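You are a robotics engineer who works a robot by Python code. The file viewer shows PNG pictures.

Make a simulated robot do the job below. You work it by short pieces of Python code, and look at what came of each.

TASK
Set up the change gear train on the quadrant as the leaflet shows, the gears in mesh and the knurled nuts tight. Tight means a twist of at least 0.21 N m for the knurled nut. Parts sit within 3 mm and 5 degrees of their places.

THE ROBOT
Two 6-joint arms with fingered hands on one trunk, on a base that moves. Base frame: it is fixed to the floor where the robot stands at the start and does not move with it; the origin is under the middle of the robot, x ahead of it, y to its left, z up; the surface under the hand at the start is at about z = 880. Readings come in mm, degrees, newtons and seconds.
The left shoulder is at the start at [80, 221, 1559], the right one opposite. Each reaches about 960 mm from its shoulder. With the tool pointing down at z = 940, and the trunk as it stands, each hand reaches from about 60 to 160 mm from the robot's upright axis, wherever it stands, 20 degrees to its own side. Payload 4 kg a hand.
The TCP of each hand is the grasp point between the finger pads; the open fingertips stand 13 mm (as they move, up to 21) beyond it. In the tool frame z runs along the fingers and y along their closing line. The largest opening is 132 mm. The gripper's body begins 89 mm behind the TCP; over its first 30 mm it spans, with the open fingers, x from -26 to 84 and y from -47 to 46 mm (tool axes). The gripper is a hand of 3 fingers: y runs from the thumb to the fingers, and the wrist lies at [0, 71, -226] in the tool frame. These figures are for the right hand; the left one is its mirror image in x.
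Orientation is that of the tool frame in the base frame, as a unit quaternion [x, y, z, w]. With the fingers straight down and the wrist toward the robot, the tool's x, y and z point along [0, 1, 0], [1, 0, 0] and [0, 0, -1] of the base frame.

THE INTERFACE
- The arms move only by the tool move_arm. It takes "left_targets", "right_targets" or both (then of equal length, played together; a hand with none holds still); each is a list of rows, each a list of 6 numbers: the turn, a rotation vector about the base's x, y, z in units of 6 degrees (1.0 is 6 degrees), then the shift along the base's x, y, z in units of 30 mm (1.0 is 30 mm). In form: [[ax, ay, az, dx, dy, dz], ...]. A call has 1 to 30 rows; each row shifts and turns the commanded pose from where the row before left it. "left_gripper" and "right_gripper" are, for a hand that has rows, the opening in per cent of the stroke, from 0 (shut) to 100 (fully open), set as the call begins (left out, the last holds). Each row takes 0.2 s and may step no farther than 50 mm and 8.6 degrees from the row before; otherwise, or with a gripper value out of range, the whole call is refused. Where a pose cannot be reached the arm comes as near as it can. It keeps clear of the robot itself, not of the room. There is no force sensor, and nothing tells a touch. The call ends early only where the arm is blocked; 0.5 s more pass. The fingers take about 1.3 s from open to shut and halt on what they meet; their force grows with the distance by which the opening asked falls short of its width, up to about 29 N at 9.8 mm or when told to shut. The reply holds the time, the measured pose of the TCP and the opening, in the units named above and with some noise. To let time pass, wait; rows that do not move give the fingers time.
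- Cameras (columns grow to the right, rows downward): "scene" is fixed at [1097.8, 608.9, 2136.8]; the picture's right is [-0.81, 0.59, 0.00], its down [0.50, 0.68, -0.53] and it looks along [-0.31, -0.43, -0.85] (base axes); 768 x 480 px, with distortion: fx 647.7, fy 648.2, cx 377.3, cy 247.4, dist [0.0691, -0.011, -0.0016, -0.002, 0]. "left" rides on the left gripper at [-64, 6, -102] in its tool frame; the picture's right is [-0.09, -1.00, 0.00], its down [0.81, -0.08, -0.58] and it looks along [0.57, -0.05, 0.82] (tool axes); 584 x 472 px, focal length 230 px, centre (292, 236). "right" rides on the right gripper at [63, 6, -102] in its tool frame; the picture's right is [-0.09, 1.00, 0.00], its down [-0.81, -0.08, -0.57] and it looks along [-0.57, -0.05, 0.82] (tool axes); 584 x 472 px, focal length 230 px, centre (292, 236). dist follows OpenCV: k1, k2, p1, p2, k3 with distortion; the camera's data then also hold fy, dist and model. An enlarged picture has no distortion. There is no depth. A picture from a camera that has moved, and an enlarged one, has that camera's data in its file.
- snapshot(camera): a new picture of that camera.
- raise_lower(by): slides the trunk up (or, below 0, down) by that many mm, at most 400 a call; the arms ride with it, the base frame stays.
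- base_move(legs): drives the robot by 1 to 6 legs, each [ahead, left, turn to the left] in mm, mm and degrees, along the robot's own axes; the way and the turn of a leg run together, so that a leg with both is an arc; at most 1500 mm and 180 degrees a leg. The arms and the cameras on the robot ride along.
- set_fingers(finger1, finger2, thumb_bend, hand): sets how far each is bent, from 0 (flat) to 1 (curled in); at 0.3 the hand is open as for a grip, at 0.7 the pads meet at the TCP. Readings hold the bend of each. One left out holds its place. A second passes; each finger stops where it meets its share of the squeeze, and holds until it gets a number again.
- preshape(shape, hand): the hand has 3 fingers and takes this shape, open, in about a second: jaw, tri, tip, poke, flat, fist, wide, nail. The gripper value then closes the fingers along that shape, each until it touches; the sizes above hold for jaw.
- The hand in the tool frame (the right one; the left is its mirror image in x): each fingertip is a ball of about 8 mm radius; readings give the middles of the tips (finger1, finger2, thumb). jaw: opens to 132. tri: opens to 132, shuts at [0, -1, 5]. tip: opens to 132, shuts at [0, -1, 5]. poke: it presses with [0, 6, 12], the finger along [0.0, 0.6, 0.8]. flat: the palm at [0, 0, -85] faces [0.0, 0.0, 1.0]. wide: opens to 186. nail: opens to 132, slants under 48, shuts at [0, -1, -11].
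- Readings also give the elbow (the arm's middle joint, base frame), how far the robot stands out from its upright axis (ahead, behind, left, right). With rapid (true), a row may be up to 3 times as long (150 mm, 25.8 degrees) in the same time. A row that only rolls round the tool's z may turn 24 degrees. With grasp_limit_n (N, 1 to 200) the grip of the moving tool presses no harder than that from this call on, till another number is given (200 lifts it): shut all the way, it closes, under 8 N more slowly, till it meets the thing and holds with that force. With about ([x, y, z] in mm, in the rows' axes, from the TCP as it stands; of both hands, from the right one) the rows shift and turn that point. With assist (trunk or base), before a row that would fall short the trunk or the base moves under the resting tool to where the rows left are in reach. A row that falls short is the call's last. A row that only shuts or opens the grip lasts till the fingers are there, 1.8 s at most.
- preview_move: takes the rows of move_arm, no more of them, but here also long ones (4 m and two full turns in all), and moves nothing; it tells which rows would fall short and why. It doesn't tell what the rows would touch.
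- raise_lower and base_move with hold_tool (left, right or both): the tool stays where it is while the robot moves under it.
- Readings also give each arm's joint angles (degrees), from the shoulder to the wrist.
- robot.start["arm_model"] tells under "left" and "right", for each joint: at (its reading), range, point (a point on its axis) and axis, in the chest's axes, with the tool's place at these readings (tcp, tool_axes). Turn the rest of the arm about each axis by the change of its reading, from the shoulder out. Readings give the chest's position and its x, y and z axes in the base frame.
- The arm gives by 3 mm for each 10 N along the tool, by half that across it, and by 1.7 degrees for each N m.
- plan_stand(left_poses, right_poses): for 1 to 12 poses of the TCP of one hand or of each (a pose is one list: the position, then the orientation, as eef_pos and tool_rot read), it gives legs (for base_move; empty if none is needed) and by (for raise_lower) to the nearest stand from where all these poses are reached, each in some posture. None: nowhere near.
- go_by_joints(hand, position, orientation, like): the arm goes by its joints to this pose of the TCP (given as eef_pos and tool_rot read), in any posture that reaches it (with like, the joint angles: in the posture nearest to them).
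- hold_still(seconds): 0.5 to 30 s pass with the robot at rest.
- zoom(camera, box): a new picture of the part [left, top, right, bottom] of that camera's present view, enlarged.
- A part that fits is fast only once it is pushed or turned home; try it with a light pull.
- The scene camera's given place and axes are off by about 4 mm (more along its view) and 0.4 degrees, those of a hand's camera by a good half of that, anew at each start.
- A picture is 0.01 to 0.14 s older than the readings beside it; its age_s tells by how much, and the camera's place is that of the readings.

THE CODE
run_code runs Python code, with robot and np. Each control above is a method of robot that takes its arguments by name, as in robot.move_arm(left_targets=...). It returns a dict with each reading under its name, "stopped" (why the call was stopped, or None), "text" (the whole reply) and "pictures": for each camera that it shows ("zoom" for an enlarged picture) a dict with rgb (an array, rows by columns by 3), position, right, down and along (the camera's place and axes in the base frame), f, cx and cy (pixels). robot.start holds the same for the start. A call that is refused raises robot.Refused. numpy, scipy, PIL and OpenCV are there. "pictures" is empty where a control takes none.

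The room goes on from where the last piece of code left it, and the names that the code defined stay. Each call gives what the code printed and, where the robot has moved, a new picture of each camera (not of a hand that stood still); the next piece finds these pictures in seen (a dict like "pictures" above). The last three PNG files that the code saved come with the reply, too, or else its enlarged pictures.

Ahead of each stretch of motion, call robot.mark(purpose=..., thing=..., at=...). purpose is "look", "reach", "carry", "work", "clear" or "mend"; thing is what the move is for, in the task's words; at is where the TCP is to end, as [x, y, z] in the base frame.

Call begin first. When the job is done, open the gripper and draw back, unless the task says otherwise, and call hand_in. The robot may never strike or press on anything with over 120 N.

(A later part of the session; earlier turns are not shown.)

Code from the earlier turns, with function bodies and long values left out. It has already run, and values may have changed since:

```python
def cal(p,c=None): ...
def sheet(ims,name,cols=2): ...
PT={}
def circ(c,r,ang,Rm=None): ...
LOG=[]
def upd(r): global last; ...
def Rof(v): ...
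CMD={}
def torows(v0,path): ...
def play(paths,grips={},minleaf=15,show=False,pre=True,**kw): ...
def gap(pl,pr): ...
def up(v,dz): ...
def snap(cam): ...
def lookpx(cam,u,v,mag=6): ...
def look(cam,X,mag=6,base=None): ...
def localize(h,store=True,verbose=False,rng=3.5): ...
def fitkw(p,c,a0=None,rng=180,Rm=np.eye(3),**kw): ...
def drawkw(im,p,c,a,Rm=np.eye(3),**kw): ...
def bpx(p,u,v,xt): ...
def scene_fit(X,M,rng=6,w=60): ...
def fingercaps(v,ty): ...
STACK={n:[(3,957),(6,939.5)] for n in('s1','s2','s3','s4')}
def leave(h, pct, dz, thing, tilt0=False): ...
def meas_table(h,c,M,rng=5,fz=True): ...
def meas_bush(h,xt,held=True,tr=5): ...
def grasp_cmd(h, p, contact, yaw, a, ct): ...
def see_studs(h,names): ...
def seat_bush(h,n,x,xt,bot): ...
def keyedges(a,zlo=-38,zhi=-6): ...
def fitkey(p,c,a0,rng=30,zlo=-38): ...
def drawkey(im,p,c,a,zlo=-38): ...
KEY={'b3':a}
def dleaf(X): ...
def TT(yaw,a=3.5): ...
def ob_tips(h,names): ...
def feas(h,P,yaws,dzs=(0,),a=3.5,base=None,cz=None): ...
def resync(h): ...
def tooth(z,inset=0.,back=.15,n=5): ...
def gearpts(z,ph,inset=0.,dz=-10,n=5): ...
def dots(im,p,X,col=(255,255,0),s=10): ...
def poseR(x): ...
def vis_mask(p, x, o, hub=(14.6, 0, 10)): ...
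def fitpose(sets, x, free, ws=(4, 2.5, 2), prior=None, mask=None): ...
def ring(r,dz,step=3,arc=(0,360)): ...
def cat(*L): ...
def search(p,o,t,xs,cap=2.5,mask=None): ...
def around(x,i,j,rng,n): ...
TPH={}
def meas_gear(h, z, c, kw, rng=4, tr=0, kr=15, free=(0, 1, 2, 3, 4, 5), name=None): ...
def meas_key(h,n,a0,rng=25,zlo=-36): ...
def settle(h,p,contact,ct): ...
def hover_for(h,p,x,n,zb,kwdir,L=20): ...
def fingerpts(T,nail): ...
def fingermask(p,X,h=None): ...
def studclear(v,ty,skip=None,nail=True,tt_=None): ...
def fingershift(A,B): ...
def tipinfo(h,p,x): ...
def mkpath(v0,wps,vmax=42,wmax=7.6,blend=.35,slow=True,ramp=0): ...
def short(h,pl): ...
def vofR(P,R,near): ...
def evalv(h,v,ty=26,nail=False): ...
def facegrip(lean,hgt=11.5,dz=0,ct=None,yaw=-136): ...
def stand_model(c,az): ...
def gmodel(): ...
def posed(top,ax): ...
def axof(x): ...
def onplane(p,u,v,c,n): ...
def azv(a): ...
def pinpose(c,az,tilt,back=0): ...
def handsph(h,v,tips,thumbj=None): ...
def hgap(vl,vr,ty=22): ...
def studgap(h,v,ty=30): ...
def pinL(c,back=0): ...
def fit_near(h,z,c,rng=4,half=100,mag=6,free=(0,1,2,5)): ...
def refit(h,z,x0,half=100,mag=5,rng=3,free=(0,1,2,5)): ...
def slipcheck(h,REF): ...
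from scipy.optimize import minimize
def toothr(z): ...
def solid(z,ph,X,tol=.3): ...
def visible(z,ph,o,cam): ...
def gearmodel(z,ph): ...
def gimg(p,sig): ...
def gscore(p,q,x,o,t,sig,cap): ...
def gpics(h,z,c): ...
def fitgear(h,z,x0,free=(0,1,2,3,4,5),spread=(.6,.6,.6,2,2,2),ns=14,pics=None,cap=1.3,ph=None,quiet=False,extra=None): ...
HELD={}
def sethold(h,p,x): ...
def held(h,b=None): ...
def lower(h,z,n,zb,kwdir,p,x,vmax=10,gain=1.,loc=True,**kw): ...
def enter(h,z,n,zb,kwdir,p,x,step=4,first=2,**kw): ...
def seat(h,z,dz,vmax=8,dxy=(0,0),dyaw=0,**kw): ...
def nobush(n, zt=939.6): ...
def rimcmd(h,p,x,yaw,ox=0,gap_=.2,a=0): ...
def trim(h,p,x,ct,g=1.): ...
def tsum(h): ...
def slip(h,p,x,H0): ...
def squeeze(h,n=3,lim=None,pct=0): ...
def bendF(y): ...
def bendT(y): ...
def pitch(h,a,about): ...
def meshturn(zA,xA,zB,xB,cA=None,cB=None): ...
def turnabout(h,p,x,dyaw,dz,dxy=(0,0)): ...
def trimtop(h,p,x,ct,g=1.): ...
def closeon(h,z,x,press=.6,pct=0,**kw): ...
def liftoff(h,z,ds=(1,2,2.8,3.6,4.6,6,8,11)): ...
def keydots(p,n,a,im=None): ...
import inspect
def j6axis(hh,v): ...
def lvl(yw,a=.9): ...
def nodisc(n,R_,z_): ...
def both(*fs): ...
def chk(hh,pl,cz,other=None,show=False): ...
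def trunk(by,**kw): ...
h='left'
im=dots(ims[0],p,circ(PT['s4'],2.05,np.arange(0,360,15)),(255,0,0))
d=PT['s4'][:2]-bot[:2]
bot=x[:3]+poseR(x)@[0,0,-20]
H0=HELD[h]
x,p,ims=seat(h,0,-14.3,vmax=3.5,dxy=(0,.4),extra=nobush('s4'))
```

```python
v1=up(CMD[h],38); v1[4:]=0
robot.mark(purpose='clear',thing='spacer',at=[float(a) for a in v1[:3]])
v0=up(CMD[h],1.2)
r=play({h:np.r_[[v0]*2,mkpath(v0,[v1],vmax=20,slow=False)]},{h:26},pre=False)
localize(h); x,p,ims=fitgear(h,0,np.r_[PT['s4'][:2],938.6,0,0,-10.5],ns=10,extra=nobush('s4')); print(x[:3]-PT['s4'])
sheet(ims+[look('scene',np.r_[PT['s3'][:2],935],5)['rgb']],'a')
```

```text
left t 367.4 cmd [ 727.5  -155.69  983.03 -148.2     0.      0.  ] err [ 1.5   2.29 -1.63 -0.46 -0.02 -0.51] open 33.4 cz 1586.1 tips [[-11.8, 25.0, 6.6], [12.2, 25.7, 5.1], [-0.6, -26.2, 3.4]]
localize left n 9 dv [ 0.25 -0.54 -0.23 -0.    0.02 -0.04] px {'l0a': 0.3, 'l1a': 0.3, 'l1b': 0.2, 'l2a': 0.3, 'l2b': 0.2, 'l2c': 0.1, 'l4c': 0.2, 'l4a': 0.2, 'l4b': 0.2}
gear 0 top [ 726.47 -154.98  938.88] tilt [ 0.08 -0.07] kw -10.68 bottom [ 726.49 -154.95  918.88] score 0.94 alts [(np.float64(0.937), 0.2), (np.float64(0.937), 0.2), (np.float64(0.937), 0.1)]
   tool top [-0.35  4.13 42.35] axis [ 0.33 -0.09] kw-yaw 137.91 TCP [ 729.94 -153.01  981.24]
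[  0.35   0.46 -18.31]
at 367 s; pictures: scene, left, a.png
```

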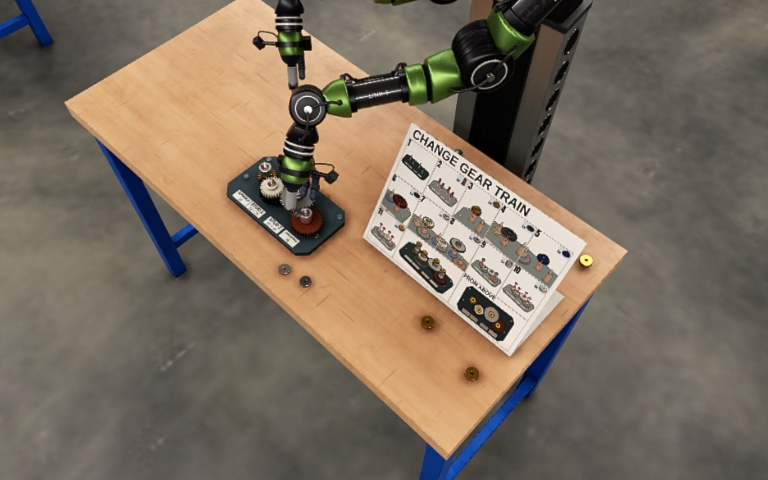

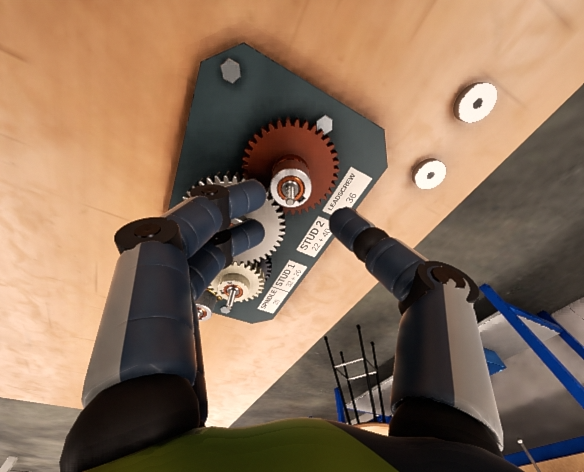

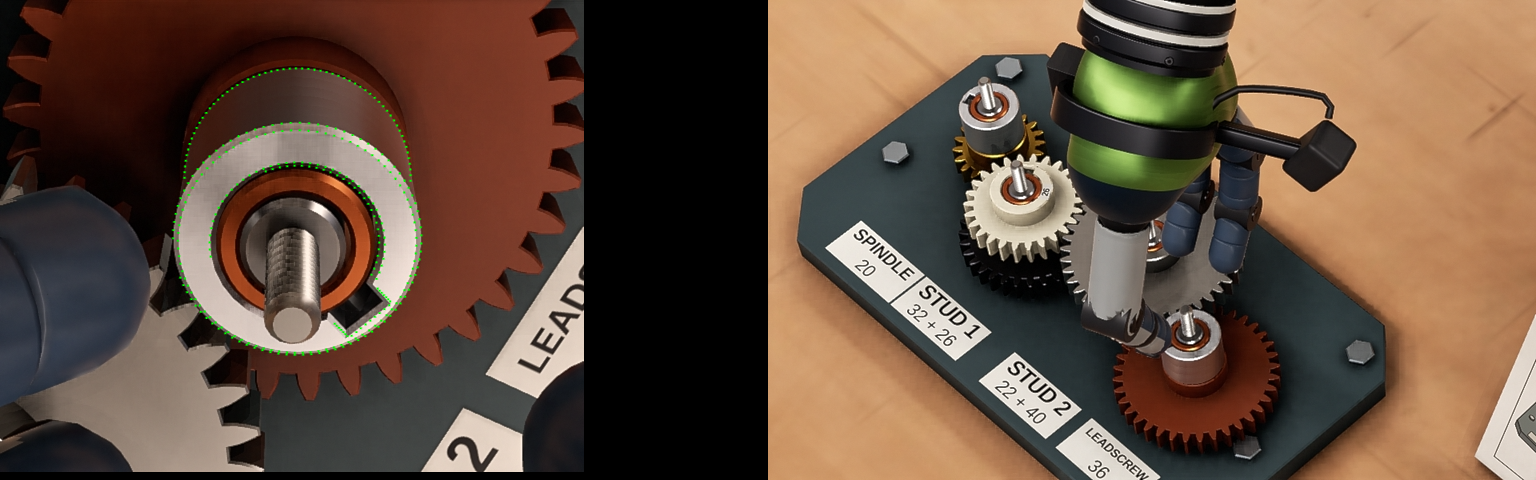

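```python
STACK['s4']+=[(14,938.6)]
ims=[look('left',[830.8,-89.4,886],6)['rgb'],look('left',[810.5,-35.9,886],6)['rgb']]
sheet(ims,'a')
z1=robot.zoom(camera='scene',box=[455,255,583,335])['pictures']['zoom']['rgb']; z2=robot.zoom(camera='scene',box=[345,205,473,285])['pictures']['zoom']['rgb']
sheet([z1,z2],'b')
```

```text
at 367 s; pictures: a.png, b.png
```

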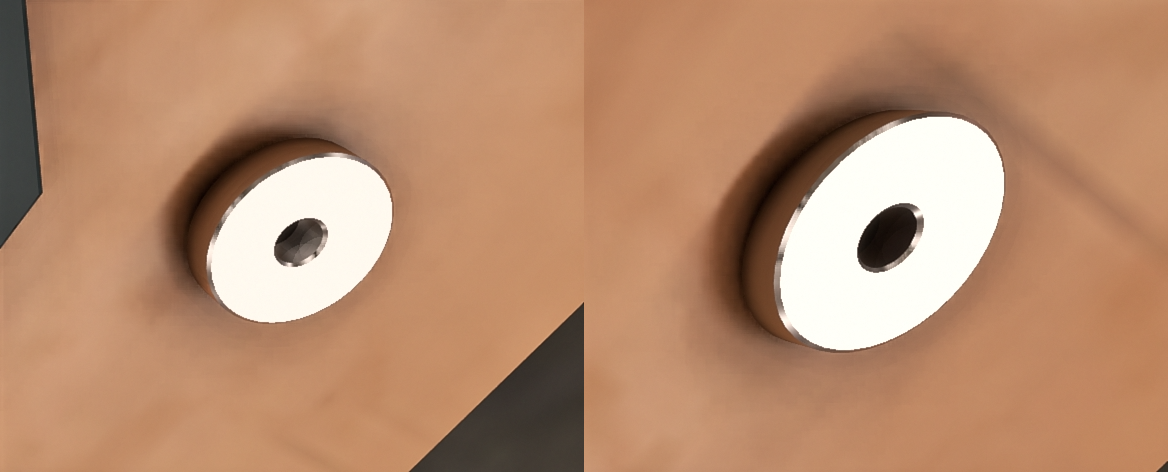

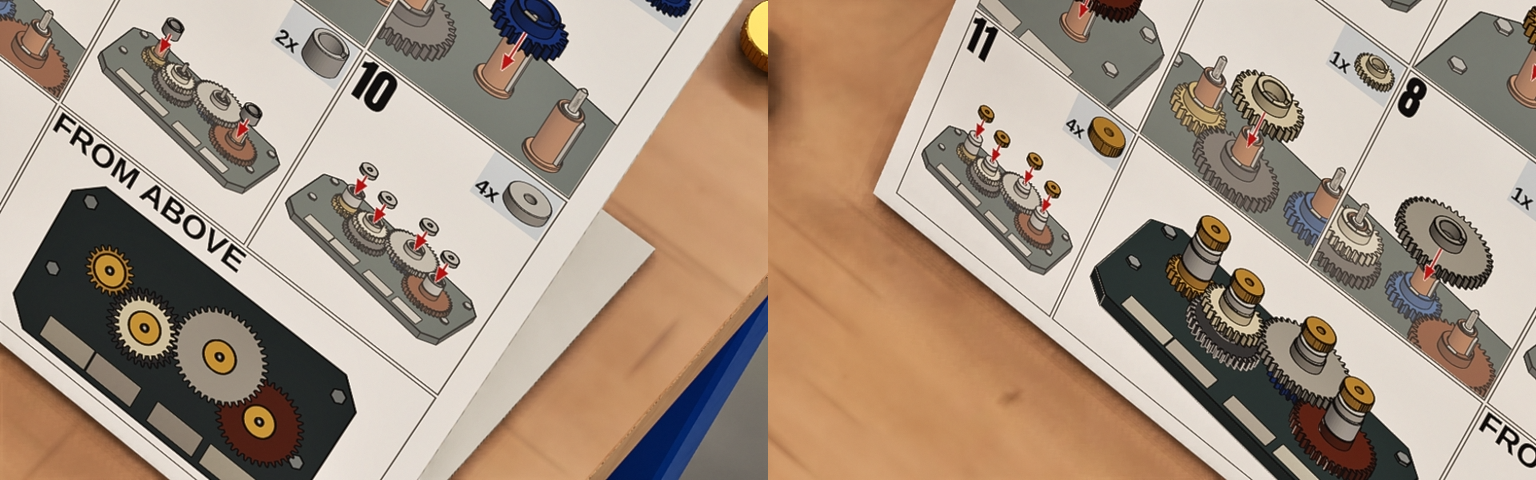

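```python
_gearmodel0=globals().get('_gearmodel0',gearmodel); _solid0=globals().get('_solid0',solid); _gpics0=globals().get('_gpics0',gpics)
WD=dict(R=13.,H=8.,b=3.3,c=.4); ND=dict(R=14.,H=10.,b=3.0,c=.55,Rb=8.,HB=15.7)
def gearmodel(z,ph):
    if z==-1: d=WD; return cat(ring(d['R']-d['c'],0,4),ring(d['R'],-d['c'],4),ring(d['R'],-d['H']+d['c'],4),ring(d['b']+d['c'],0,10),ring(d['b'],-d['c'],10))
    if z==-2: d=ND; return cat(ring(d['R']-d['c'],0,3),ring(d['R']-.15,-d['H']+d['c'],5),ring(d['b']+.45,0,8),ring(d['b'],-.45,8))
    return _gearmodel0(z,ph)
def solid(z,ph,X):
    if z>=0: return _solid0(z,ph,X)
    d=WD if z==-1 else ND; r=np.linalg.norm(X[...,:2],axis=-1); zz=X[...,2]; m=.08
    return (zz<-m)&(zz>-d['H']+m)&(r<d['R']-m-.15*(z==-2))&(r>d['b']+m)&(r-zz*-1<d['R']-d['c']-m+2*np.abs(zz)*0+(-2*zz))&(r-zz>d['b']+d['c']+m)
def solid(z,ph,X):
    if z>=0: return _solid0(z,ph,X)
    d=WD if z==-1 else ND; r=np.linalg.norm(X[...,:2],axis=-1); dep=-X[...,2]; m=.1
    return (dep>m)&(dep<d['H']-m)&(r<d['R']-m-.2*(z==-2))&(r>d['b']+m)&(r-dep<d['R']-d['c']-m)&(r+dep>d['b']+d['c']+m)
def gpics(h,z,c): return _gpics0(h,max(z,0),c)
TPH[-1]=0; TPH[-2]=0
ims=[]
for c in ([830.8,-89.4,888.4],[810.5,-35.9,888.4]):
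    y_,p,i_=fitgear('left',-1,np.r_[c,0,0,0],free=(0,1,2),spread=(1,1,1,0,0,0),ns=10); ims+=i_
sheet(ims,'a')
```

```text
gear -1 top [831.94 -89.26 886.78] tilt [0. 0.] kw 0.00 bottom [831.94 -89.26 866.78] score 0.89 alts [(np.float64(0.888), 0.0), (np.float64(0.888), 0.0), (np.float64(0.888), 0.0)]
   tool top [  -1.74 -119.96   94.85] axis [ 0.3  -0.19] kw-yaw 148.59 TCP [ 729.94 -153.01  981.24]
gear -1 top [811.   -35.55 887.61] tilt [0. 0.] kw 0.00 bottom [811.   -35.55 867.61] score 0.86 alts [(np.float64(0.86), 0.0), (np.float64(0.86), 0.0), (np.float64(0.842), 0.0)]
   tool top [ -58.49 -130.08   93.76] axis [ 0.3  -0.19] kw-yaw 148.59 TCP [ 729.94 -153.01  981.24]
at 367 s; pictures: a.png
```

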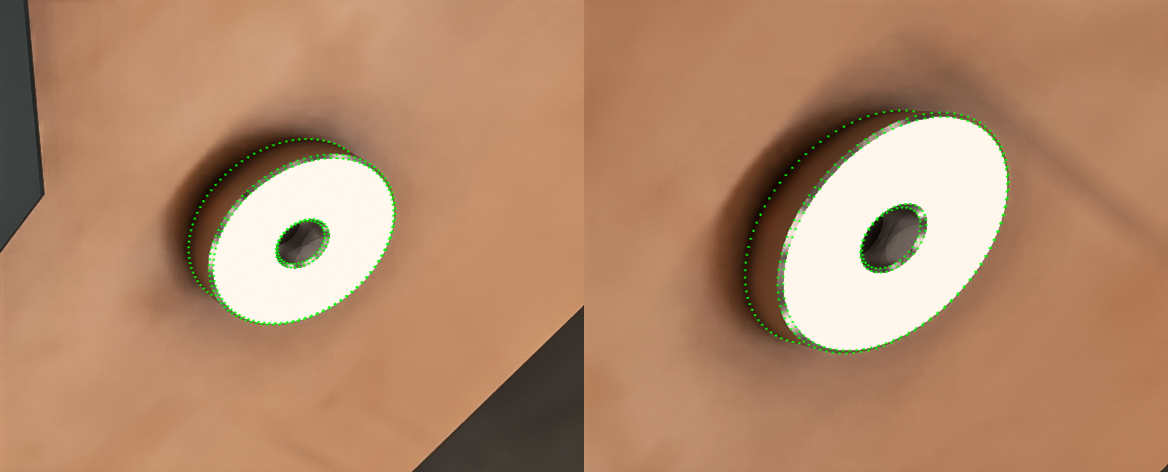

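```python
prev={}
for r_ in LOG:
    for hh in('left','right'):
        if r_.get(hh+'_shape')=='nail':
            s=(r_[hh+'_opening'],)
            if prev.get(hh)!=s: print(hh,r_['time_s'],r_[hh+'_opening'],r_[hh+'_fingertips'],np.round(r_[hh+'_eef_pos'],1))
            prev[hh]=s
for cz in (1525,1515,1505):
    for n,P in (('w1',[831.5,-89.3]),('w2',[811,-35.6])):
        print(cz,n,[(yw,chk('right',[np.r_[P,880,yw,0,0]],cz)[0][:2]) for yw in (-145,-135,-125,-115,-105)])
for cz in (1587,1515):
    print(cz,'w4',[(yw,chk('left',[np.r_[345,184,881,yw,0,0]],cz)[0][:2]) for yw in (-125,-110,-95,-80,-65)])
plL=mkpath(CMD['left'],[[600,-225,1010,-160],[410,-200,1000,-168],[310,-100,1000,-158],[300,30,1000,-120],[340,184,1000,-95]])
_=chk('left',plL,1586,CMD['right'],True)
```

```text
right 98.0 131.0 [[12.5, 70.3, 6.0], [-12.0, 69.9, 7.3], [-0.2, -66.9, 6.9]] [ 729.2 -319.5  986.8]
right 100.6 39.8 [[11.5, 28.7, -10.8], [-12.2, 27.3, -10.6], [0.4, -29.1, -11.4]] [697.9 -19.7 933.5]
right 102.1 30.5 [[11.8, 23.5, -11.1], [-11.6, 22.7, -10.7], [-0.2, -24.2, -12.0]] [691.8 -18.1 890. ]
right 104.3 23.0 [[12.2, 20.1, -11.0], [-12.3, 20.0, -11.0], [-0.2, -20.6, -12.8]] [693.5 -18.3 888.5]
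right 105.6 23.2 [[12.2, 20.1, -11.0], [-12.3, 20.0, -11.0], [-0.2, -20.6, -12.8]] [692.9 -21.4 901.5]
right 111.5 0.0 [[12.4, 4.7, -11.2], [-11.5, 3.6, -10.8], [-1.1, -4.4, -12.6]] [ 731.2 -317.   972.6]
1525 w1 [(-145, (5, 119)), (-135, (22, 125)), (-125, (37, 130)), (-115, (41, 136)), (-105, (37, 142))]
1525 w2 [(-145, (-4, 87)), (-135, (14, 94)), (-125, (30, 101)), (-115, (39, 106)), (-105, (34, 113))]
1515 w1 [(-145, (5, 118)), (-135, (21, 124)), (-125, (36, 129)), (-115, (45, 134)), (-105, (41, 140))]
1515 w2 [(-145, (-4, 86)), (-135, (13, 93)), (-125, (29, 99)), (-115, (42, 105)), (-105, (38, 110))]
1505 w1 [(-145, (4, 117)), (-135, (20, 124)), (-125, (34, 129)), (-115, (47, 133)), (-105, (44, 138))]
1505 w2 [(-145, (-5, 85)), (-135, (12, 92)), (-125, (28, 98)), (-115, (42, 103)), (-105, (42, 108))]
1587 w4 [(-125, (34, 9)), (-110, (35, 18)), (-95, (38, 23)), (-80, (40, 22)), (-65, (31, 4))]
1515 w4 [(-125, (28, 9)), (-110, (29, 18)), (-95, (30, 23)), (-80, (32, 22)), (-65, (23, 4))]
[ 708. -166.  987. -150.] (46, 42, 152, [-44.0, 25.0, 63.0, -36.0, -69.0, -114.0])
[ 672. -186.  995. -153.] (43, 54, 130, [-47.0, 21.0, 71.0, -35.0, -72.0, -116.0])
[ 636. -205. 1002. -157.] (40, 68, 114, [-51.0, 17.0, 78.0, -35.0, -75.0, -117.0])
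[ 597. -217. 1007. -160.] (38, 69, 110, [-55.0, 12.0, 85.0, -35.0, -77.0, -118.0])
[ 556. -219. 1008. -162.] (36, 53, 103, [-58.0, 7.0, 91.0, -35.0, -79.0, -118.0])
[ 515. -214. 1006. -164.] (34, 40, 89, [-62.0, 2.0, 98.0, -36.0, -81.0, -117.0])
[ 474. -208. 1003. -165.] (33, 43, 72, [-66.0, -3.0, 103.0, -36.0, -82.0, -116.0])
[ 433. -201. 1001. -167.] (31, 64, 57, [-70.0, -8.0, 107.0, -37.0, -84.0, -113.0])
[ 396. -183. 1000. -166.] (29, 72, 44, [-74.0, -13.0, 112.0, -38.0, -86.0, -109.0])
[ 365. -155. 1000. -164.] (27, 67, 48, [-77.0, -19.0, 117.0, -39.0, -88.0, -104.0])
[ 336. -126. 1000. -160.] (24, 80, 62, [-80.0, -25.0, 121.0, -40.0, -91.0, -98.0])
[ 314.  -92. 1000. -155.] (21, 97, 85, [-82.0, -30.0, 124.0, -40.0, -94.0, -91.0])
[ 307.  -63. 1000. -147.] (18, 100, 105, [-80.0, -33.0, 126.0, -40.0, -97.0, -86.0])
[ 305.  -38. 1000. -140.] (17, 100, 123, [-76.0, -36.0, 127.0, -40.0, -98.0, -82.0])
[ 303.  -12. 1000. -132.] (17, 100, 143, [-71.0, -38.0, 128.0, -39.0, -98.0, -80.0])
[ 302.   15. 1000. -125.] (18, 100, 165, [-63.0, -40.0, 129.0, -39.0, -97.0, -79.0])
[ 307.   50. 1000. -117.] (18, 94, 196, [-49.0, -42.0, 129.0, -40.0, -92.0, -84.0])
[ 316.   90. 1000. -110.] (18, 83, 235, [-30.0, -42.0, 129.0, -40.0, -84.0, -93.0])
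[ 326.  130. 1000. -104.] (19, 70, 276, [-12.0, -39.0, 128.0, -39.0, -78.0, -103.0])
[ 336.  170. 1000.  -97.] (21, 54, 270, [1.0, -35.0, 126.0, -37.0, -76.0, -110.0])
[ 340.  184. 1000.  -95.] (21, 48, 259, [5.0, -33.0, 126.0, -37.0, -76.0, -112.0])
at 367 s; pictures: none, as the robot has not moved
```

```python
plL=mkpath(CMD['left'],[[600,-225,1010,-160],[410,-200,1000,-168],[315,-100,995,-158],[305,30,990,-120],[343,184,985,-95]])
plR=mkpath(CMD['right'],[[740,-300,1012,-130],[831.5,-89.3,985,-120]])
plR=np.r_[[CMD['right']]*(len(plL)-len(plR)),plR]
print(gap(plL,plR)); short('right',plR)
a={'left_targets':torows(CMD['left'],plL),'right_targets':torows(CMD['right'],plR)}
print(robot.preview_move(**a)['text'])
```

```text
[152, 130, 114, 109, 103, 89, 72, 57, 44, 55, 82, 118, 146, 169, 189, 207, 228, 252, 274, 296, 303]
21 rows; min margin 22 min leaf 152 gap -82
every row is in reach
left fingertips at the last pose, as now bent (base frame): [[330.0, 162.0, 977.0], [354.0, 159.0, 978.0], [347.0, 211.0, 979.0]]
right fingertips at the last pose, as now bent (base frame): [[824.0, -120.0, 978.0], [804.0, -108.0, 978.0], [843.0, -64.0, 980.0]]
at 367 s; pictures: scene
```

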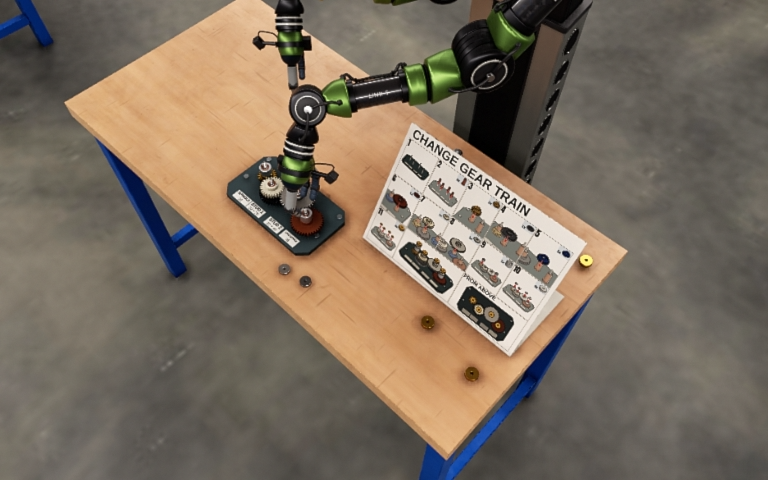

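```python
robot.mark(purpose='reach',thing='washer',at=[831.5,-89.3,881.])
r=upd(robot.preshape(shape='nail',hand='right')); r=upd(robot.preshape(shape='nail',hand='left'))
r=play({'left':plL,'right':plR},{'left':28,'right':28},pre=False)
r=trunk(-64)
h='right'
xw4,pL,i1=fitgear('left',-1,[345,184,888,0,0,0],free=(0,1,2),spread=(4,4,1,0,0,0),ns=24)
x,p,ims=fitgear(h,-1,[831.5,-89.3,888,0,0,0],free=(0,1,2),spread=(2,2,1,0,0,0),ns=12)
sheet(ims+i1,'a')
```

```text
left t 374.8 cmd [343. 184. 985. -95.   0.   0.] err [ 2.5   1.5  -2.   -0.5   0.35  0.1 ] open 37.4 cz 1585.5 tips [[-12.2, 25.8, -10.8], [12.1, 26.0, -11.4], [0.8, -27.3, -12.1]]
right t 374.8 cmd [ 831.5  -89.3  985.  -120.     0.     0. ] err [-4.6   1.2  -0.7  -0.02 -0.03 -0.11] open 37.1 cz 1585.5 tips [[12.2, 26.5, -11.0], [-11.1, 27.2, -10.4], [0.1, -26.9, -12.0]]
trunk -62.700000000000045 [157.1, -182.1, 1522.8] None {'left': array([ 2.2,  0.5, -0.2, -0.4,  0.3,  0.1]), 'right': array([-2. ,  1.7,  0.1, -0. , -0.1, -0.2])}
gear -1 top [347.34 185.54 887.08] tilt [0. 0.] kw 0.00 bottom [347.34 185.54 867.08] score 0.87 alts [(np.float64(0.867), 0.0), (np.float64(0.867), 0.0), (np.float64(0.867), 0.0)]
   tool top [ 0.77  0.64 32.27] axis [ 0.02 -0.27] kw-yaw 95.28 TCP [346.6  186.1  919.35]
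gear -1 top [829.74 -87.64 886.41] tilt [0. 0.] kw 0.00 bottom [829.74 -87.64 866.41] score 0.87 alts [(np.float64(0.867), 0.0), (np.float64(0.867), 0.0), (np.float64(0.867), 0.0)]
   tool top [ 0.7  -0.36 34.37] axis [0.2  0.01] kw-yaw 120.11 TCP [828.86 -87.54 920.78]
at 376 s; pictures: scene, right, left, a.png
```

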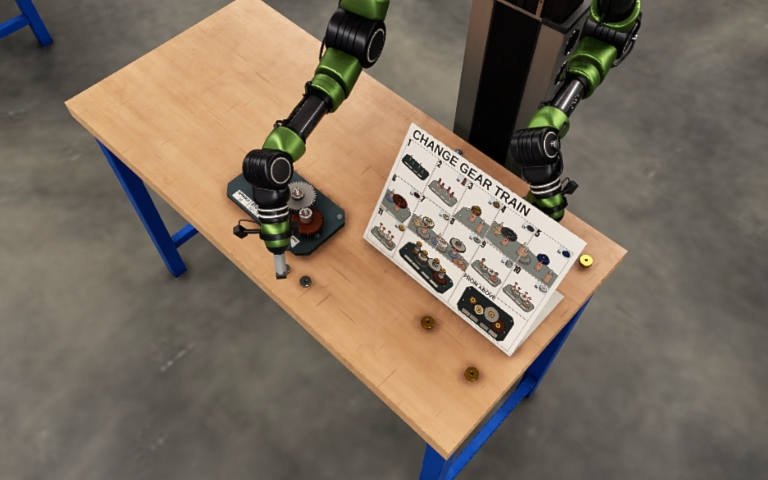

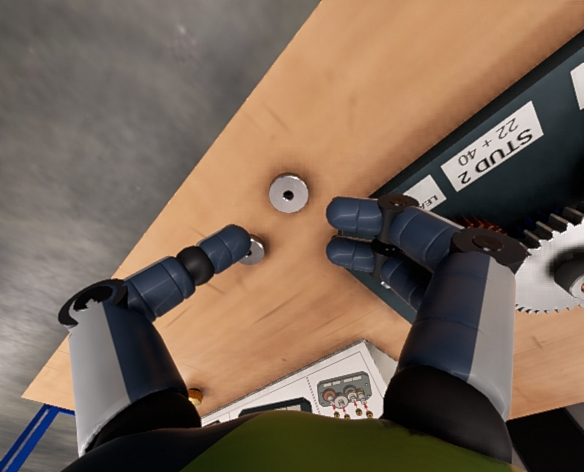

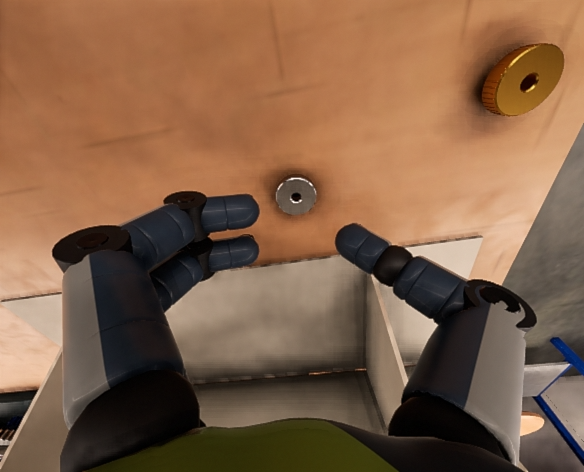

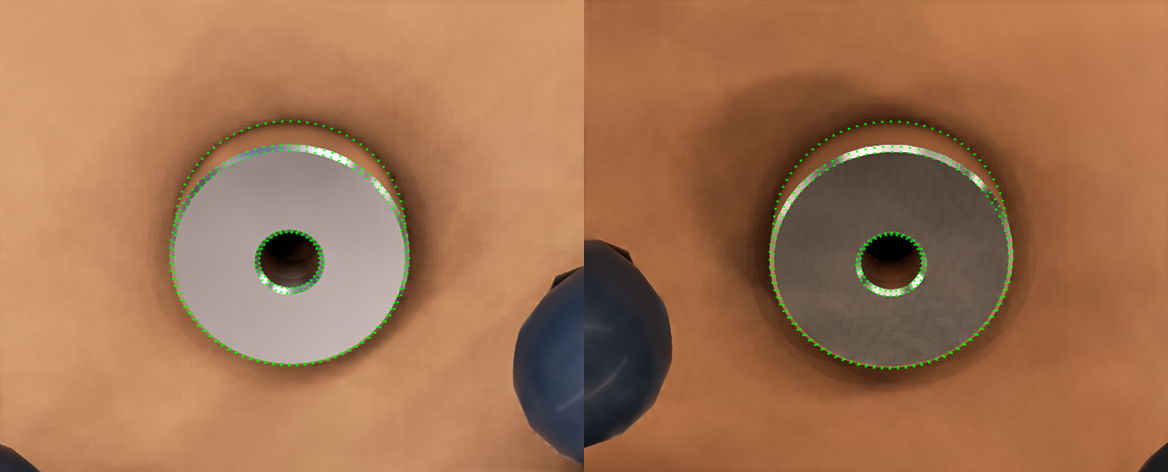

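```python
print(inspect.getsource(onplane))
b=snap('right')
for uv in ((372,192),(480,95),(583,8),(345,268),(405,325)): print(uv,onplane(b,*uv,894.5).round(1))
for yw in (-120,-110,-100,-90):
    v=np.r_[830.5,-88.5,879,yw,0,0]; S,r_=fingerpts([[12,27,-11],[-12,27,-11],[0,-27,-12]],True); X=v[:3]+S@Rof(v).T
    low=X[:,2]-r_<897; print(yw,'min x of low parts',(X[low,0]-r_[low]).min().round(1),X[low][np.argmin(X[low,0])].round(0))
def fitdims(h,z,x,keys,pics=None):
    D=WD if z==-1 else ND; D0=dict(D); pics=pics or gpics(h,z,x[:3]); p=pics[0]; q=cal(p); o,t=gearmodel(z,0); R=poseR(x)
    m=visible(z,0,o,R.T@(q['position']-x[:3]))&fingermask(p,x[:3]+o@R.T)
    def f(y,sig):
        for k,a in zip(keys,y[3:]): D[k]=a
        o,t=gearmodel(z,0); return -gscore(p,q,np.r_[y[:3],x[3:]],o[m],t[m],sig,3.)
    best=None; rng=np.random.default_rng(0)
    for i in range(8):
        y=np.r_[x[:3],[D0[k] for k in keys]]; ray=(q['position']-x[:3]); ray/=np.linalg.norm(ray); y[:3]+=ray*rng.normal()*1.2*(i>0); y[3:]+=rng.normal(size=len(keys))*.1*(i>0)
        for sig in (1.2,.8): s=minimize(f,y,args=(sig,),method='Nelder-Mead',options=dict(initial_simplex=np.r_[[y],y+.1*np.eye(len(y))],maxfev=500)); y=s.x
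        if best is None or s.fun<best[0]: best=(s.fun,y)
    D.update(D0); print(round(best[0]/m.sum(),3),best[1][:3].round(2),dict(zip(keys,best[1][3:].round(2))))
fitdims('right',-1,x,['H','b','c']); fitdims('left',-1,xw4,['H','b','c'])
```

```text
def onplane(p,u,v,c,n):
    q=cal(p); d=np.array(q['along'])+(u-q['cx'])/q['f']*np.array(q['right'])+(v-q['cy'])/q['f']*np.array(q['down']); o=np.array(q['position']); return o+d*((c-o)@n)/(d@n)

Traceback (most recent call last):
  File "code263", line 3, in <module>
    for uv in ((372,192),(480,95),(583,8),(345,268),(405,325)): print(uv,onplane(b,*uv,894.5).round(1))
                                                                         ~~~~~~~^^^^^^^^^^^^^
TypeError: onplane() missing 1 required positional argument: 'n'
at 376 s; pictures: none, as the robot has not moved
```

```python
for uv in ((372,192),(480,95),(583,8),(345,268),(405,325)): print(uv,onplane(b,*uv,np.array([0,0,894.5]),np.array([0,0,1.])).round(1))
for yw in (-120,-110,-100,-90):
    v=np.r_[830.5,-88.5,879,yw,0,0]; S,r_=fingerpts([[12,27,-11],[-12,27,-11],[0,-27,-12]],True); X=v[:3]+S@Rof(v).T
    low=X[:,2]-r_<897; print(yw,'min x of low parts',(X[low,0]-r_[low]).min().round(1),X[low][np.argmin(X[low,0])].round(0))
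def fitdims(h,z,x,keys,pics=None):
    D=WD if z==-1 else ND; D0=dict(D); pics=pics or gpics(h,z,x[:3]); p=pics[0]; q=cal(p); o,t=gearmodel(z,0); R=poseR(x)
    m=visible(z,0,o,R.T@(q['position']-x[:3]))&fingermask(p,x[:3]+o@R.T)
    def f(y,sig):
        for k,a in zip(keys,y[3:]): D[k]=a
        o,t=gearmodel(z,0); return -gscore(p,q,np.r_[y[:3],x[3:]],o[m],t[m],sig,3.)
    best=None; rng=np.random.default_rng(0)
    for i in range(8):
        y=np.r_[x[:3],[D0[k] for k in keys]]; ray=(q['position']-x[:3]); ray/=np.linalg.norm(ray); y[:3]+=ray*rng.normal()*1.2*(i>0); y[3:]+=rng.normal(size=len(keys))*.1*(i>0)
        for sig in (1.2,.8): s=minimize(f,y,args=(sig,),method='Nelder-Mead',options=dict(initial_simplex=np.r_[[y],y+.1*np.eye(len(y))],maxfev=500)); y=s.x
        if best is None or s.fun<best[0]: best=(s.fun,y)
    D.update(D0); print(round(best[0]/m.sum(),3),best[1][:3].round(2),dict(zip(keys,best[1][3:].round(2))))
fitdims('right',-1,x,['H','b','c']); fitdims('left',-1,xw4,['H','b','c'])
```

```text
(372, 192) [ 805.2 -132.9  894.5]
(480, 95) [ 821.9 -196.5  894.5]
(583, 8) [ 830.5 -236.9  894.5]
(345, 268) [759.1 -90.1 894.5]
(405, 325) [ 661.7 -102.1  894.5]
-120 min x of low parts 785.6 [ 797. -123.  905.]
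-110 min x of low parts 792.1 [ 803. -129.  905.]
-100 min x of low parts 799.5 [ 811. -133.  905.]
-90 min x of low parts 807.5 [ 818. -116.  890.]
-0.614 [829.87 -87.77 886.88] {'H': np.float64(6.63), 'b': np.float64(3.25), 'c': np.float64(0.53)}
-0.73 [347.02 185.54 887.72] {'H': np.float64(7.0), 'b': np.float64(3.19), 'c': np.float64(0.5)}
at 376 s; pictures: 1947_zoom.png, 1949_zoom.png
```

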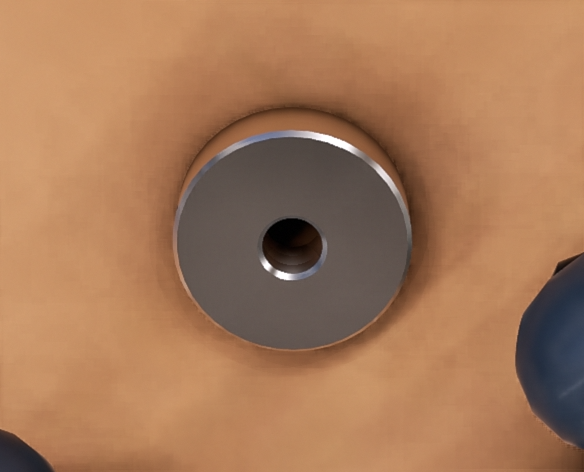

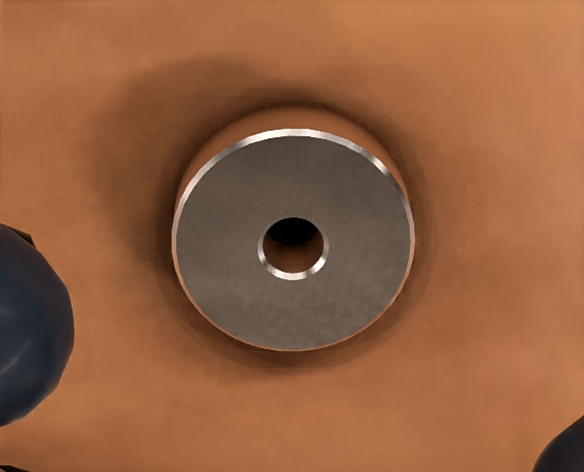

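```python
WD.update(H=7.,b=3.22,c=.5)
for cz in (1523,1513):
    print(cz,[(yw,chk('right',[np.r_[831.5,-89,878,yw,0,0]],cz)[0][:2]) for yw in (-90,-85,-80,-75)])
for yw in (-85,-80,-75):
    v=np.r_[830.5,-88.5,879,yw,0,0]; S,r_=fingerpts([[12,27,-11],[-12,27,-11],[0,-27,-12]],True); X=v[:3]+S@Rof(v).T
    e=(X[:,:2]-[805.2,-132.9])@np.array([.967,.254]); print(yw,(np.hypot(np.maximum(e,0),np.maximum(X[:,2]-894.5,0))-r_).min().round(1))
x,p,ims=fitgear(h,-1,x,free=(0,1,2),ns=6)
sheet([lookpx('right',340,220,5)['rgb'],lookpx('right',240,240,6)['rgb']],'a')
```

```text
1523 [(-90, (25, 155)), (-85, (18, 164)), (-80, (None, None)), (-75, (None, None))]
1513 [(-90, (31, 149)), (-85, (27, 154)), (-80, (20, 162)), (-75, (None, None))]
-85 6.7
-80 10.2
-75 14.0
gear -1 top [829.74 -87.67 886.56] tilt [0. 0.] kw 0.00 bottom [829.74 -87.67 866.56] score 0.85 alts [(np.float64(0.853), 0.0), (np.float64(0.853), 0.0), (np.float64(0.853), 0.0)]
   tool top [ 0.71 -0.33 34.23] axis [0.2  0.01] kw-yaw 120.11 TCP [828.86 -87.54 920.78]
at 376 s; pictures: a.png
```

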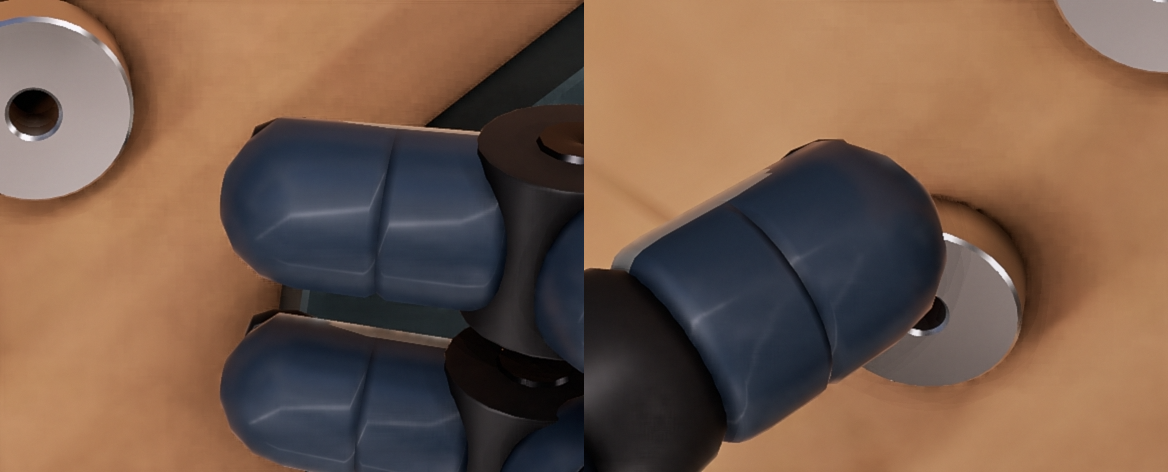

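```python
v=grasp_cmd(h,p,x[:3],-86,0,[0,.5,-4.5])
r=play({h:mkpath(CMD[h],[v+[0,0,14,-2,0,0],v],vmax=13,wmax=7.5)},pre=True)
x,p,ims=fitgear(h,-1,x,ns=10,free=(0,1,2),spread=(1.5,1.5,1,0,0,0)); tipinfo(h,p,x); sheet(ims,'a')
```

```text
right t 378.4 cmd [832.34 -88.93 882.28 -86.     0.     0.  ] err [-2.74  1.63 -1.18 -0.22 -0.01  0.23] open 37.1 cz 1522.8 tips [[12.2, 26.5, -11.0], [-11.1, 27.2, -10.4], [0.1, -26.9, -12.0]]
gear -1 top [828.49 -87.92 888.05] tilt [0. 0.] kw 0.00 bottom [828.49 -87.92 868.05] score 0.86 alts [(np.float64(0.863), 0.0), (np.float64(0.863), 0.0), (np.float64(0.863), 0.0)]
   tool top [ 0.52  1.35 -6.23] axis [-0.47 -0.04] kw-yaw 86.20 TCP [827.83 -86.61 881.83]
tips below top [-4.7 -4.2 -5.8] radius [27.7 28.3 28.2]
at 378 s; pictures: scene, right, a.png
```

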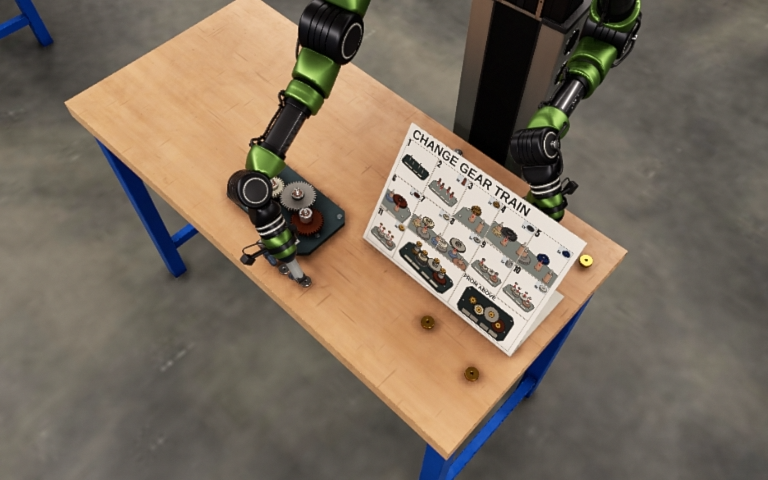

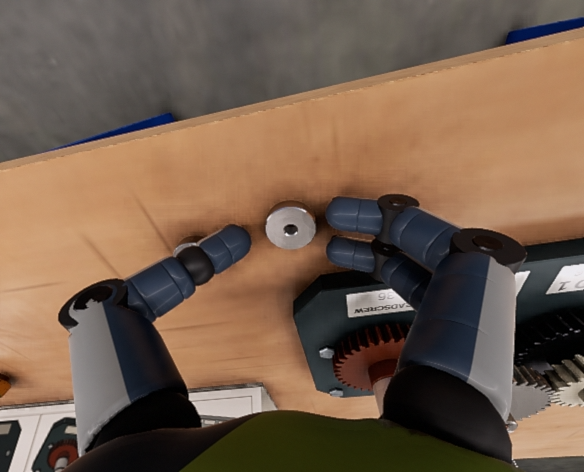

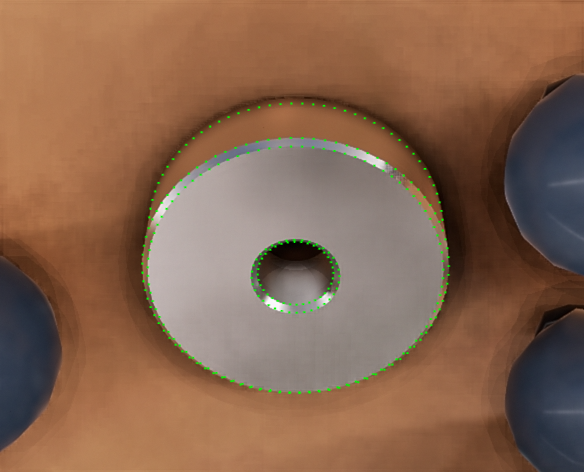

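```python
r=play({h:np.array([CMD[h]+[0,0,-3.4,0,0,0]])},pre=False)
x,p,ims=fitgear(h,-1,x,ns=10,free=(0,1,2),spread=(1.5,1.5,1,0,0,0)); tipinfo(h,p,x); sheet(ims,'a')
```

```text
right t 379.0 cmd [832.34 -88.93 878.88 -86.     0.     0.  ] err [-2.54  0.83 -1.18 -0.22  0.11  0.23] open 37.1 cz 1522.8 tips [[12.2, 26.5, -11.0], [-11.1, 27.2, -10.4], [0.1, -26.9, -12.0]]
gear -1 top [828.91 -89.17 888.28] tilt [0. 0.] kw 0.00 bottom [828.91 -89.17 868.28] score 0.85 alts [(np.float64(0.85), 0.0), (np.float64(0.85), 0.0), (np.float64(0.85), 0.0)]
   tool top [-0.51  1.44 -8.81] axis [-0.34 -0.04] kw-yaw 86.10 TCP [829.26 -87.7  879.48]
tips below top [-2.1 -1.6 -3.2] radius [28.1 27.9 28.3]
at 379 s; pictures: scene, a.png
```

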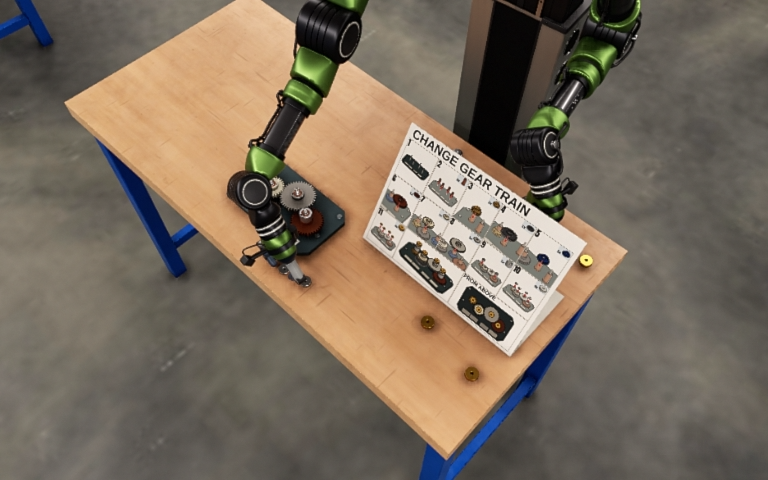

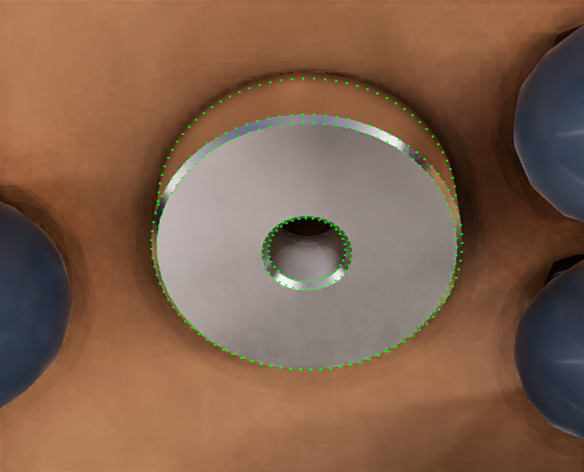

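```python
WD.update(H=8.)
v=CMD[h]+[0,0,-1.2,0,0,0]
r=play({h:np.array([v]*5)},{h:0},pre=False,grasp_limit_n=5); print(tsum(h))
x,p,ims=fitgear(h,-1,x,ns=12,free=(0,1,2,3,4),spread=(1,1,1,3,3,0)); tipinfo(h,p,x); sethold(h,p,x); sheet(ims,'a')
```

```text
right t 380.5 cmd [832.34 -88.93 877.68 -86.     0.     0.  ] err [-0.94  1.83 -0.18 -0.22  0.11  0.23] open 20.5 cz 1522.8 tips [[11.7, 17.5, -10.4], [-11.7, 17.7, -11.2], [0.3, -18.4, -12.5]]
36.0
gear -1 top [828.27 -87.71 888.28] tilt [-0.23  0.35] kw 0.00 bottom [828.15 -87.79 868.28] score 0.85 alts [(np.float64(0.848), 0.0), (np.float64(0.848), 0.0), (np.float64(0.848), 0.0)]
   tool top [-1.27  1.27 -9.82] axis [ 0.05 -0.24] kw-yaw 86.14 TCP [829.4  -86.36 878.45]
tips below top [-0.5 -1.3 -2.8] radius [20.8 19.5 19.7]
at 381 s; pictures: scene, right, a.png
```

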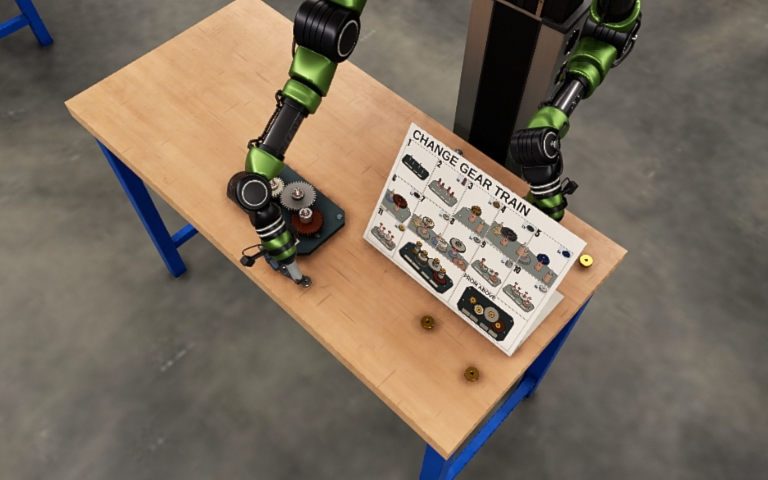

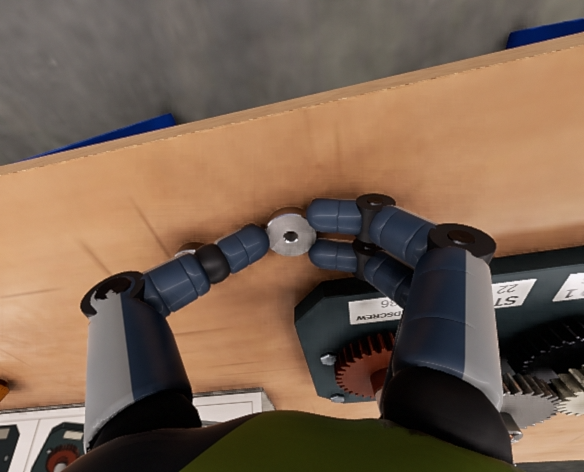

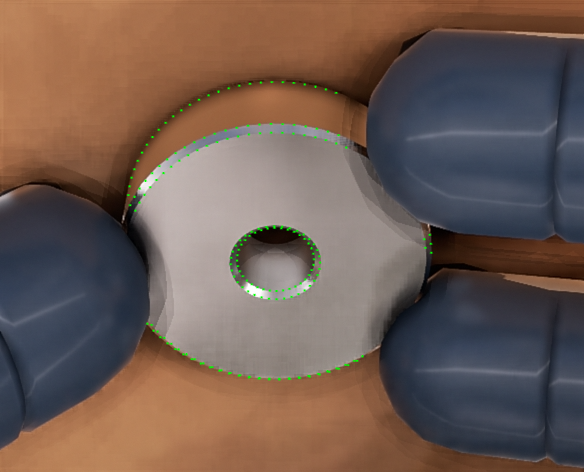

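```python
robot.mark(purpose='carry',thing='washer',at=[float(PT['s2'][0]),float(PT['s2'][1]),938.])
H0=HELD[h]
r=play({h:np.array([up(CMD[h],d) for d in (1.5,3,5,8)])},pre=False)
x,p,ims=fitgear(h,-1,held(h),ns=20,free=(0,1,2,3,4),spread=(1,1,3,4,4,0)); tipinfo(h,p,x); slip(h,p,x,H0); sheet(ims,'a')
```

```text
right t 382.0 cmd [832.34 -88.93 885.68 -86.     0.     0.  ] err [-2.74  1.23 -0.28 -0.22 -0.01  0.23] open 12.9 cz 1522.8 tips [[12.3, 13.2, -10.8], [-13.0, 15.0, -10.7], [-0.3, -14.3, -13.1]]
gear -1 top [830.05 -87.89 886.62] tilt [0.72 0.13] kw 0.03 bottom [830.01 -87.64 866.62] score 0.75 alts [(np.float64(0.643), 4.3), (np.float64(0.353), 22.0), (np.float64(0.325), 4.0)]
   tool top [-0.33  0.8  -1.11] axis [-0.28  0.67] kw-yaw 86.13 TCP [830.32 -87.06 885.51]
tips below top [ -9.8  -9.8 -11.8] radius [17.7 18.9 15.2]
slip [ 0.94 -0.46  8.71] [0.91 0.33 0.01] sum 28.4 12.9
at 382 s; pictures: scene, right, a.png
```

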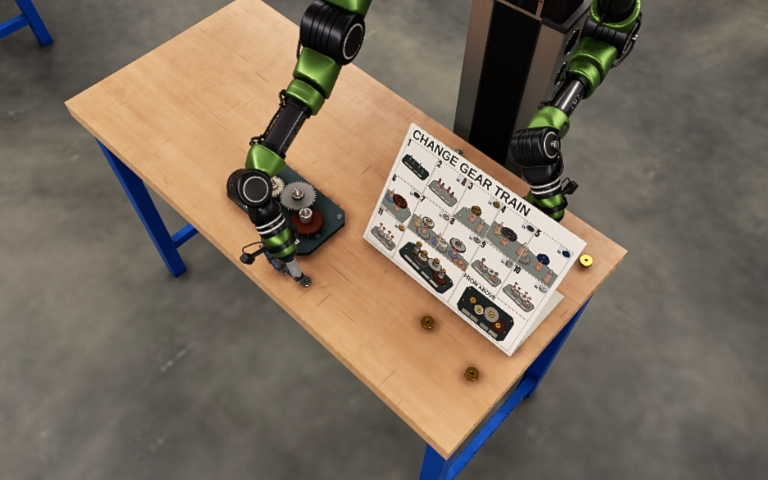

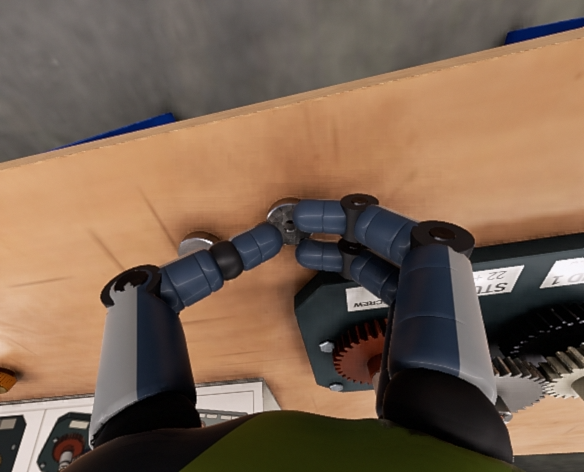

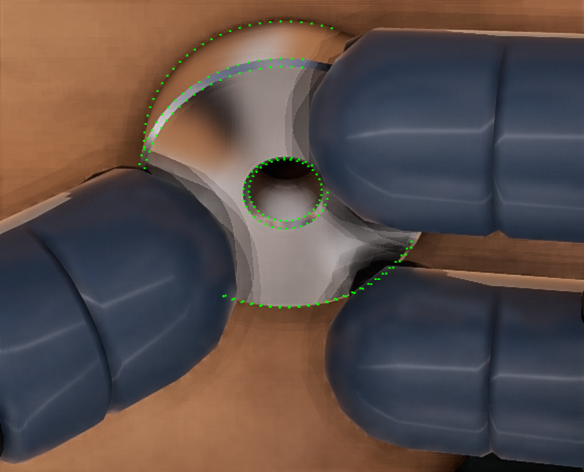

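```python
r_=robot.snapshot(camera='right'); print({k:r_[k] for k in r_ if k in('time_s','right_opening','right_fingertips','right_bend')})
pz=look('scene',[829,-88,890],6); pz2=lookpx('right',290,232,6)
sheet([pz['rgb'],pz2['rgb']],'a')
```

```text
{}
at 383 s; pictures: a.png
```

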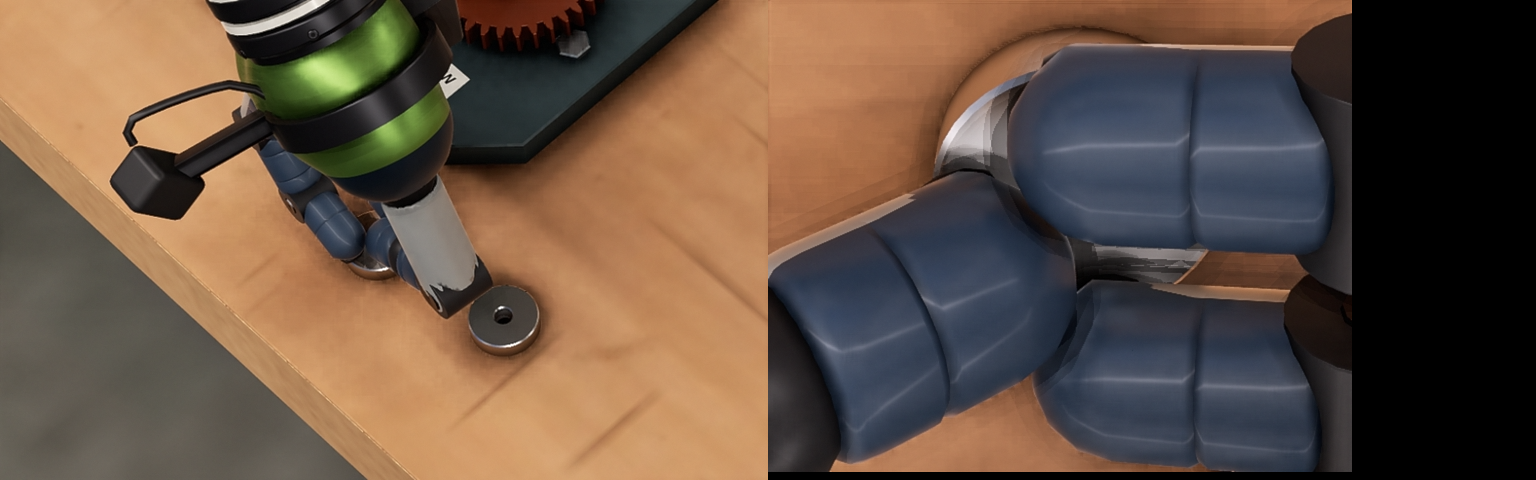

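```python
robot.mark(purpose='mend',thing='washer',at=[830.,-88.,884.])
r=play({h:np.array([CMD[h]]*3)},{h:13.5},pre=False,grasp_limit_n=200)
x,p,ims=fitgear(h,-1,np.r_[x[:2],888,0,0,0],ns=16,free=(0,1,2),spread=(1,1,1.5,0,0,0)); tipinfo(h,p,x); sheet(ims,'a')
```

```text
right t 384.1 cmd [832.34 -88.93 885.68 -86.     0.     0.  ] err [-2.84  1.13 -0.58 -0.22 -0.01  0.23] open 18.2 cz 1522.8 tips [[11.9, 17.1, -10.6], [-11.7, 17.1, -10.9], [0.0, -17.7, -12.0]]
gear -1 top [828.79 -89.2  887.73] tilt [0. 0.] kw 0.00 bottom [828.79 -89.2  867.73] score 0.81 alts [(np.float64(0.81), 0.0), (np.float64(0.808), 0.0), (np.float64(0.807), 0.0)]
   tool top [-0.18  2.36 -2.01] axis [-0.55 -0.02] kw-yaw 86.11 TCP [828.79 -86.84 885.71]
tips below top [ -8.5  -9.  -10. ] radius [19.1 18.7 20.1]
at 384 s; pictures: scene, right, a.png
```

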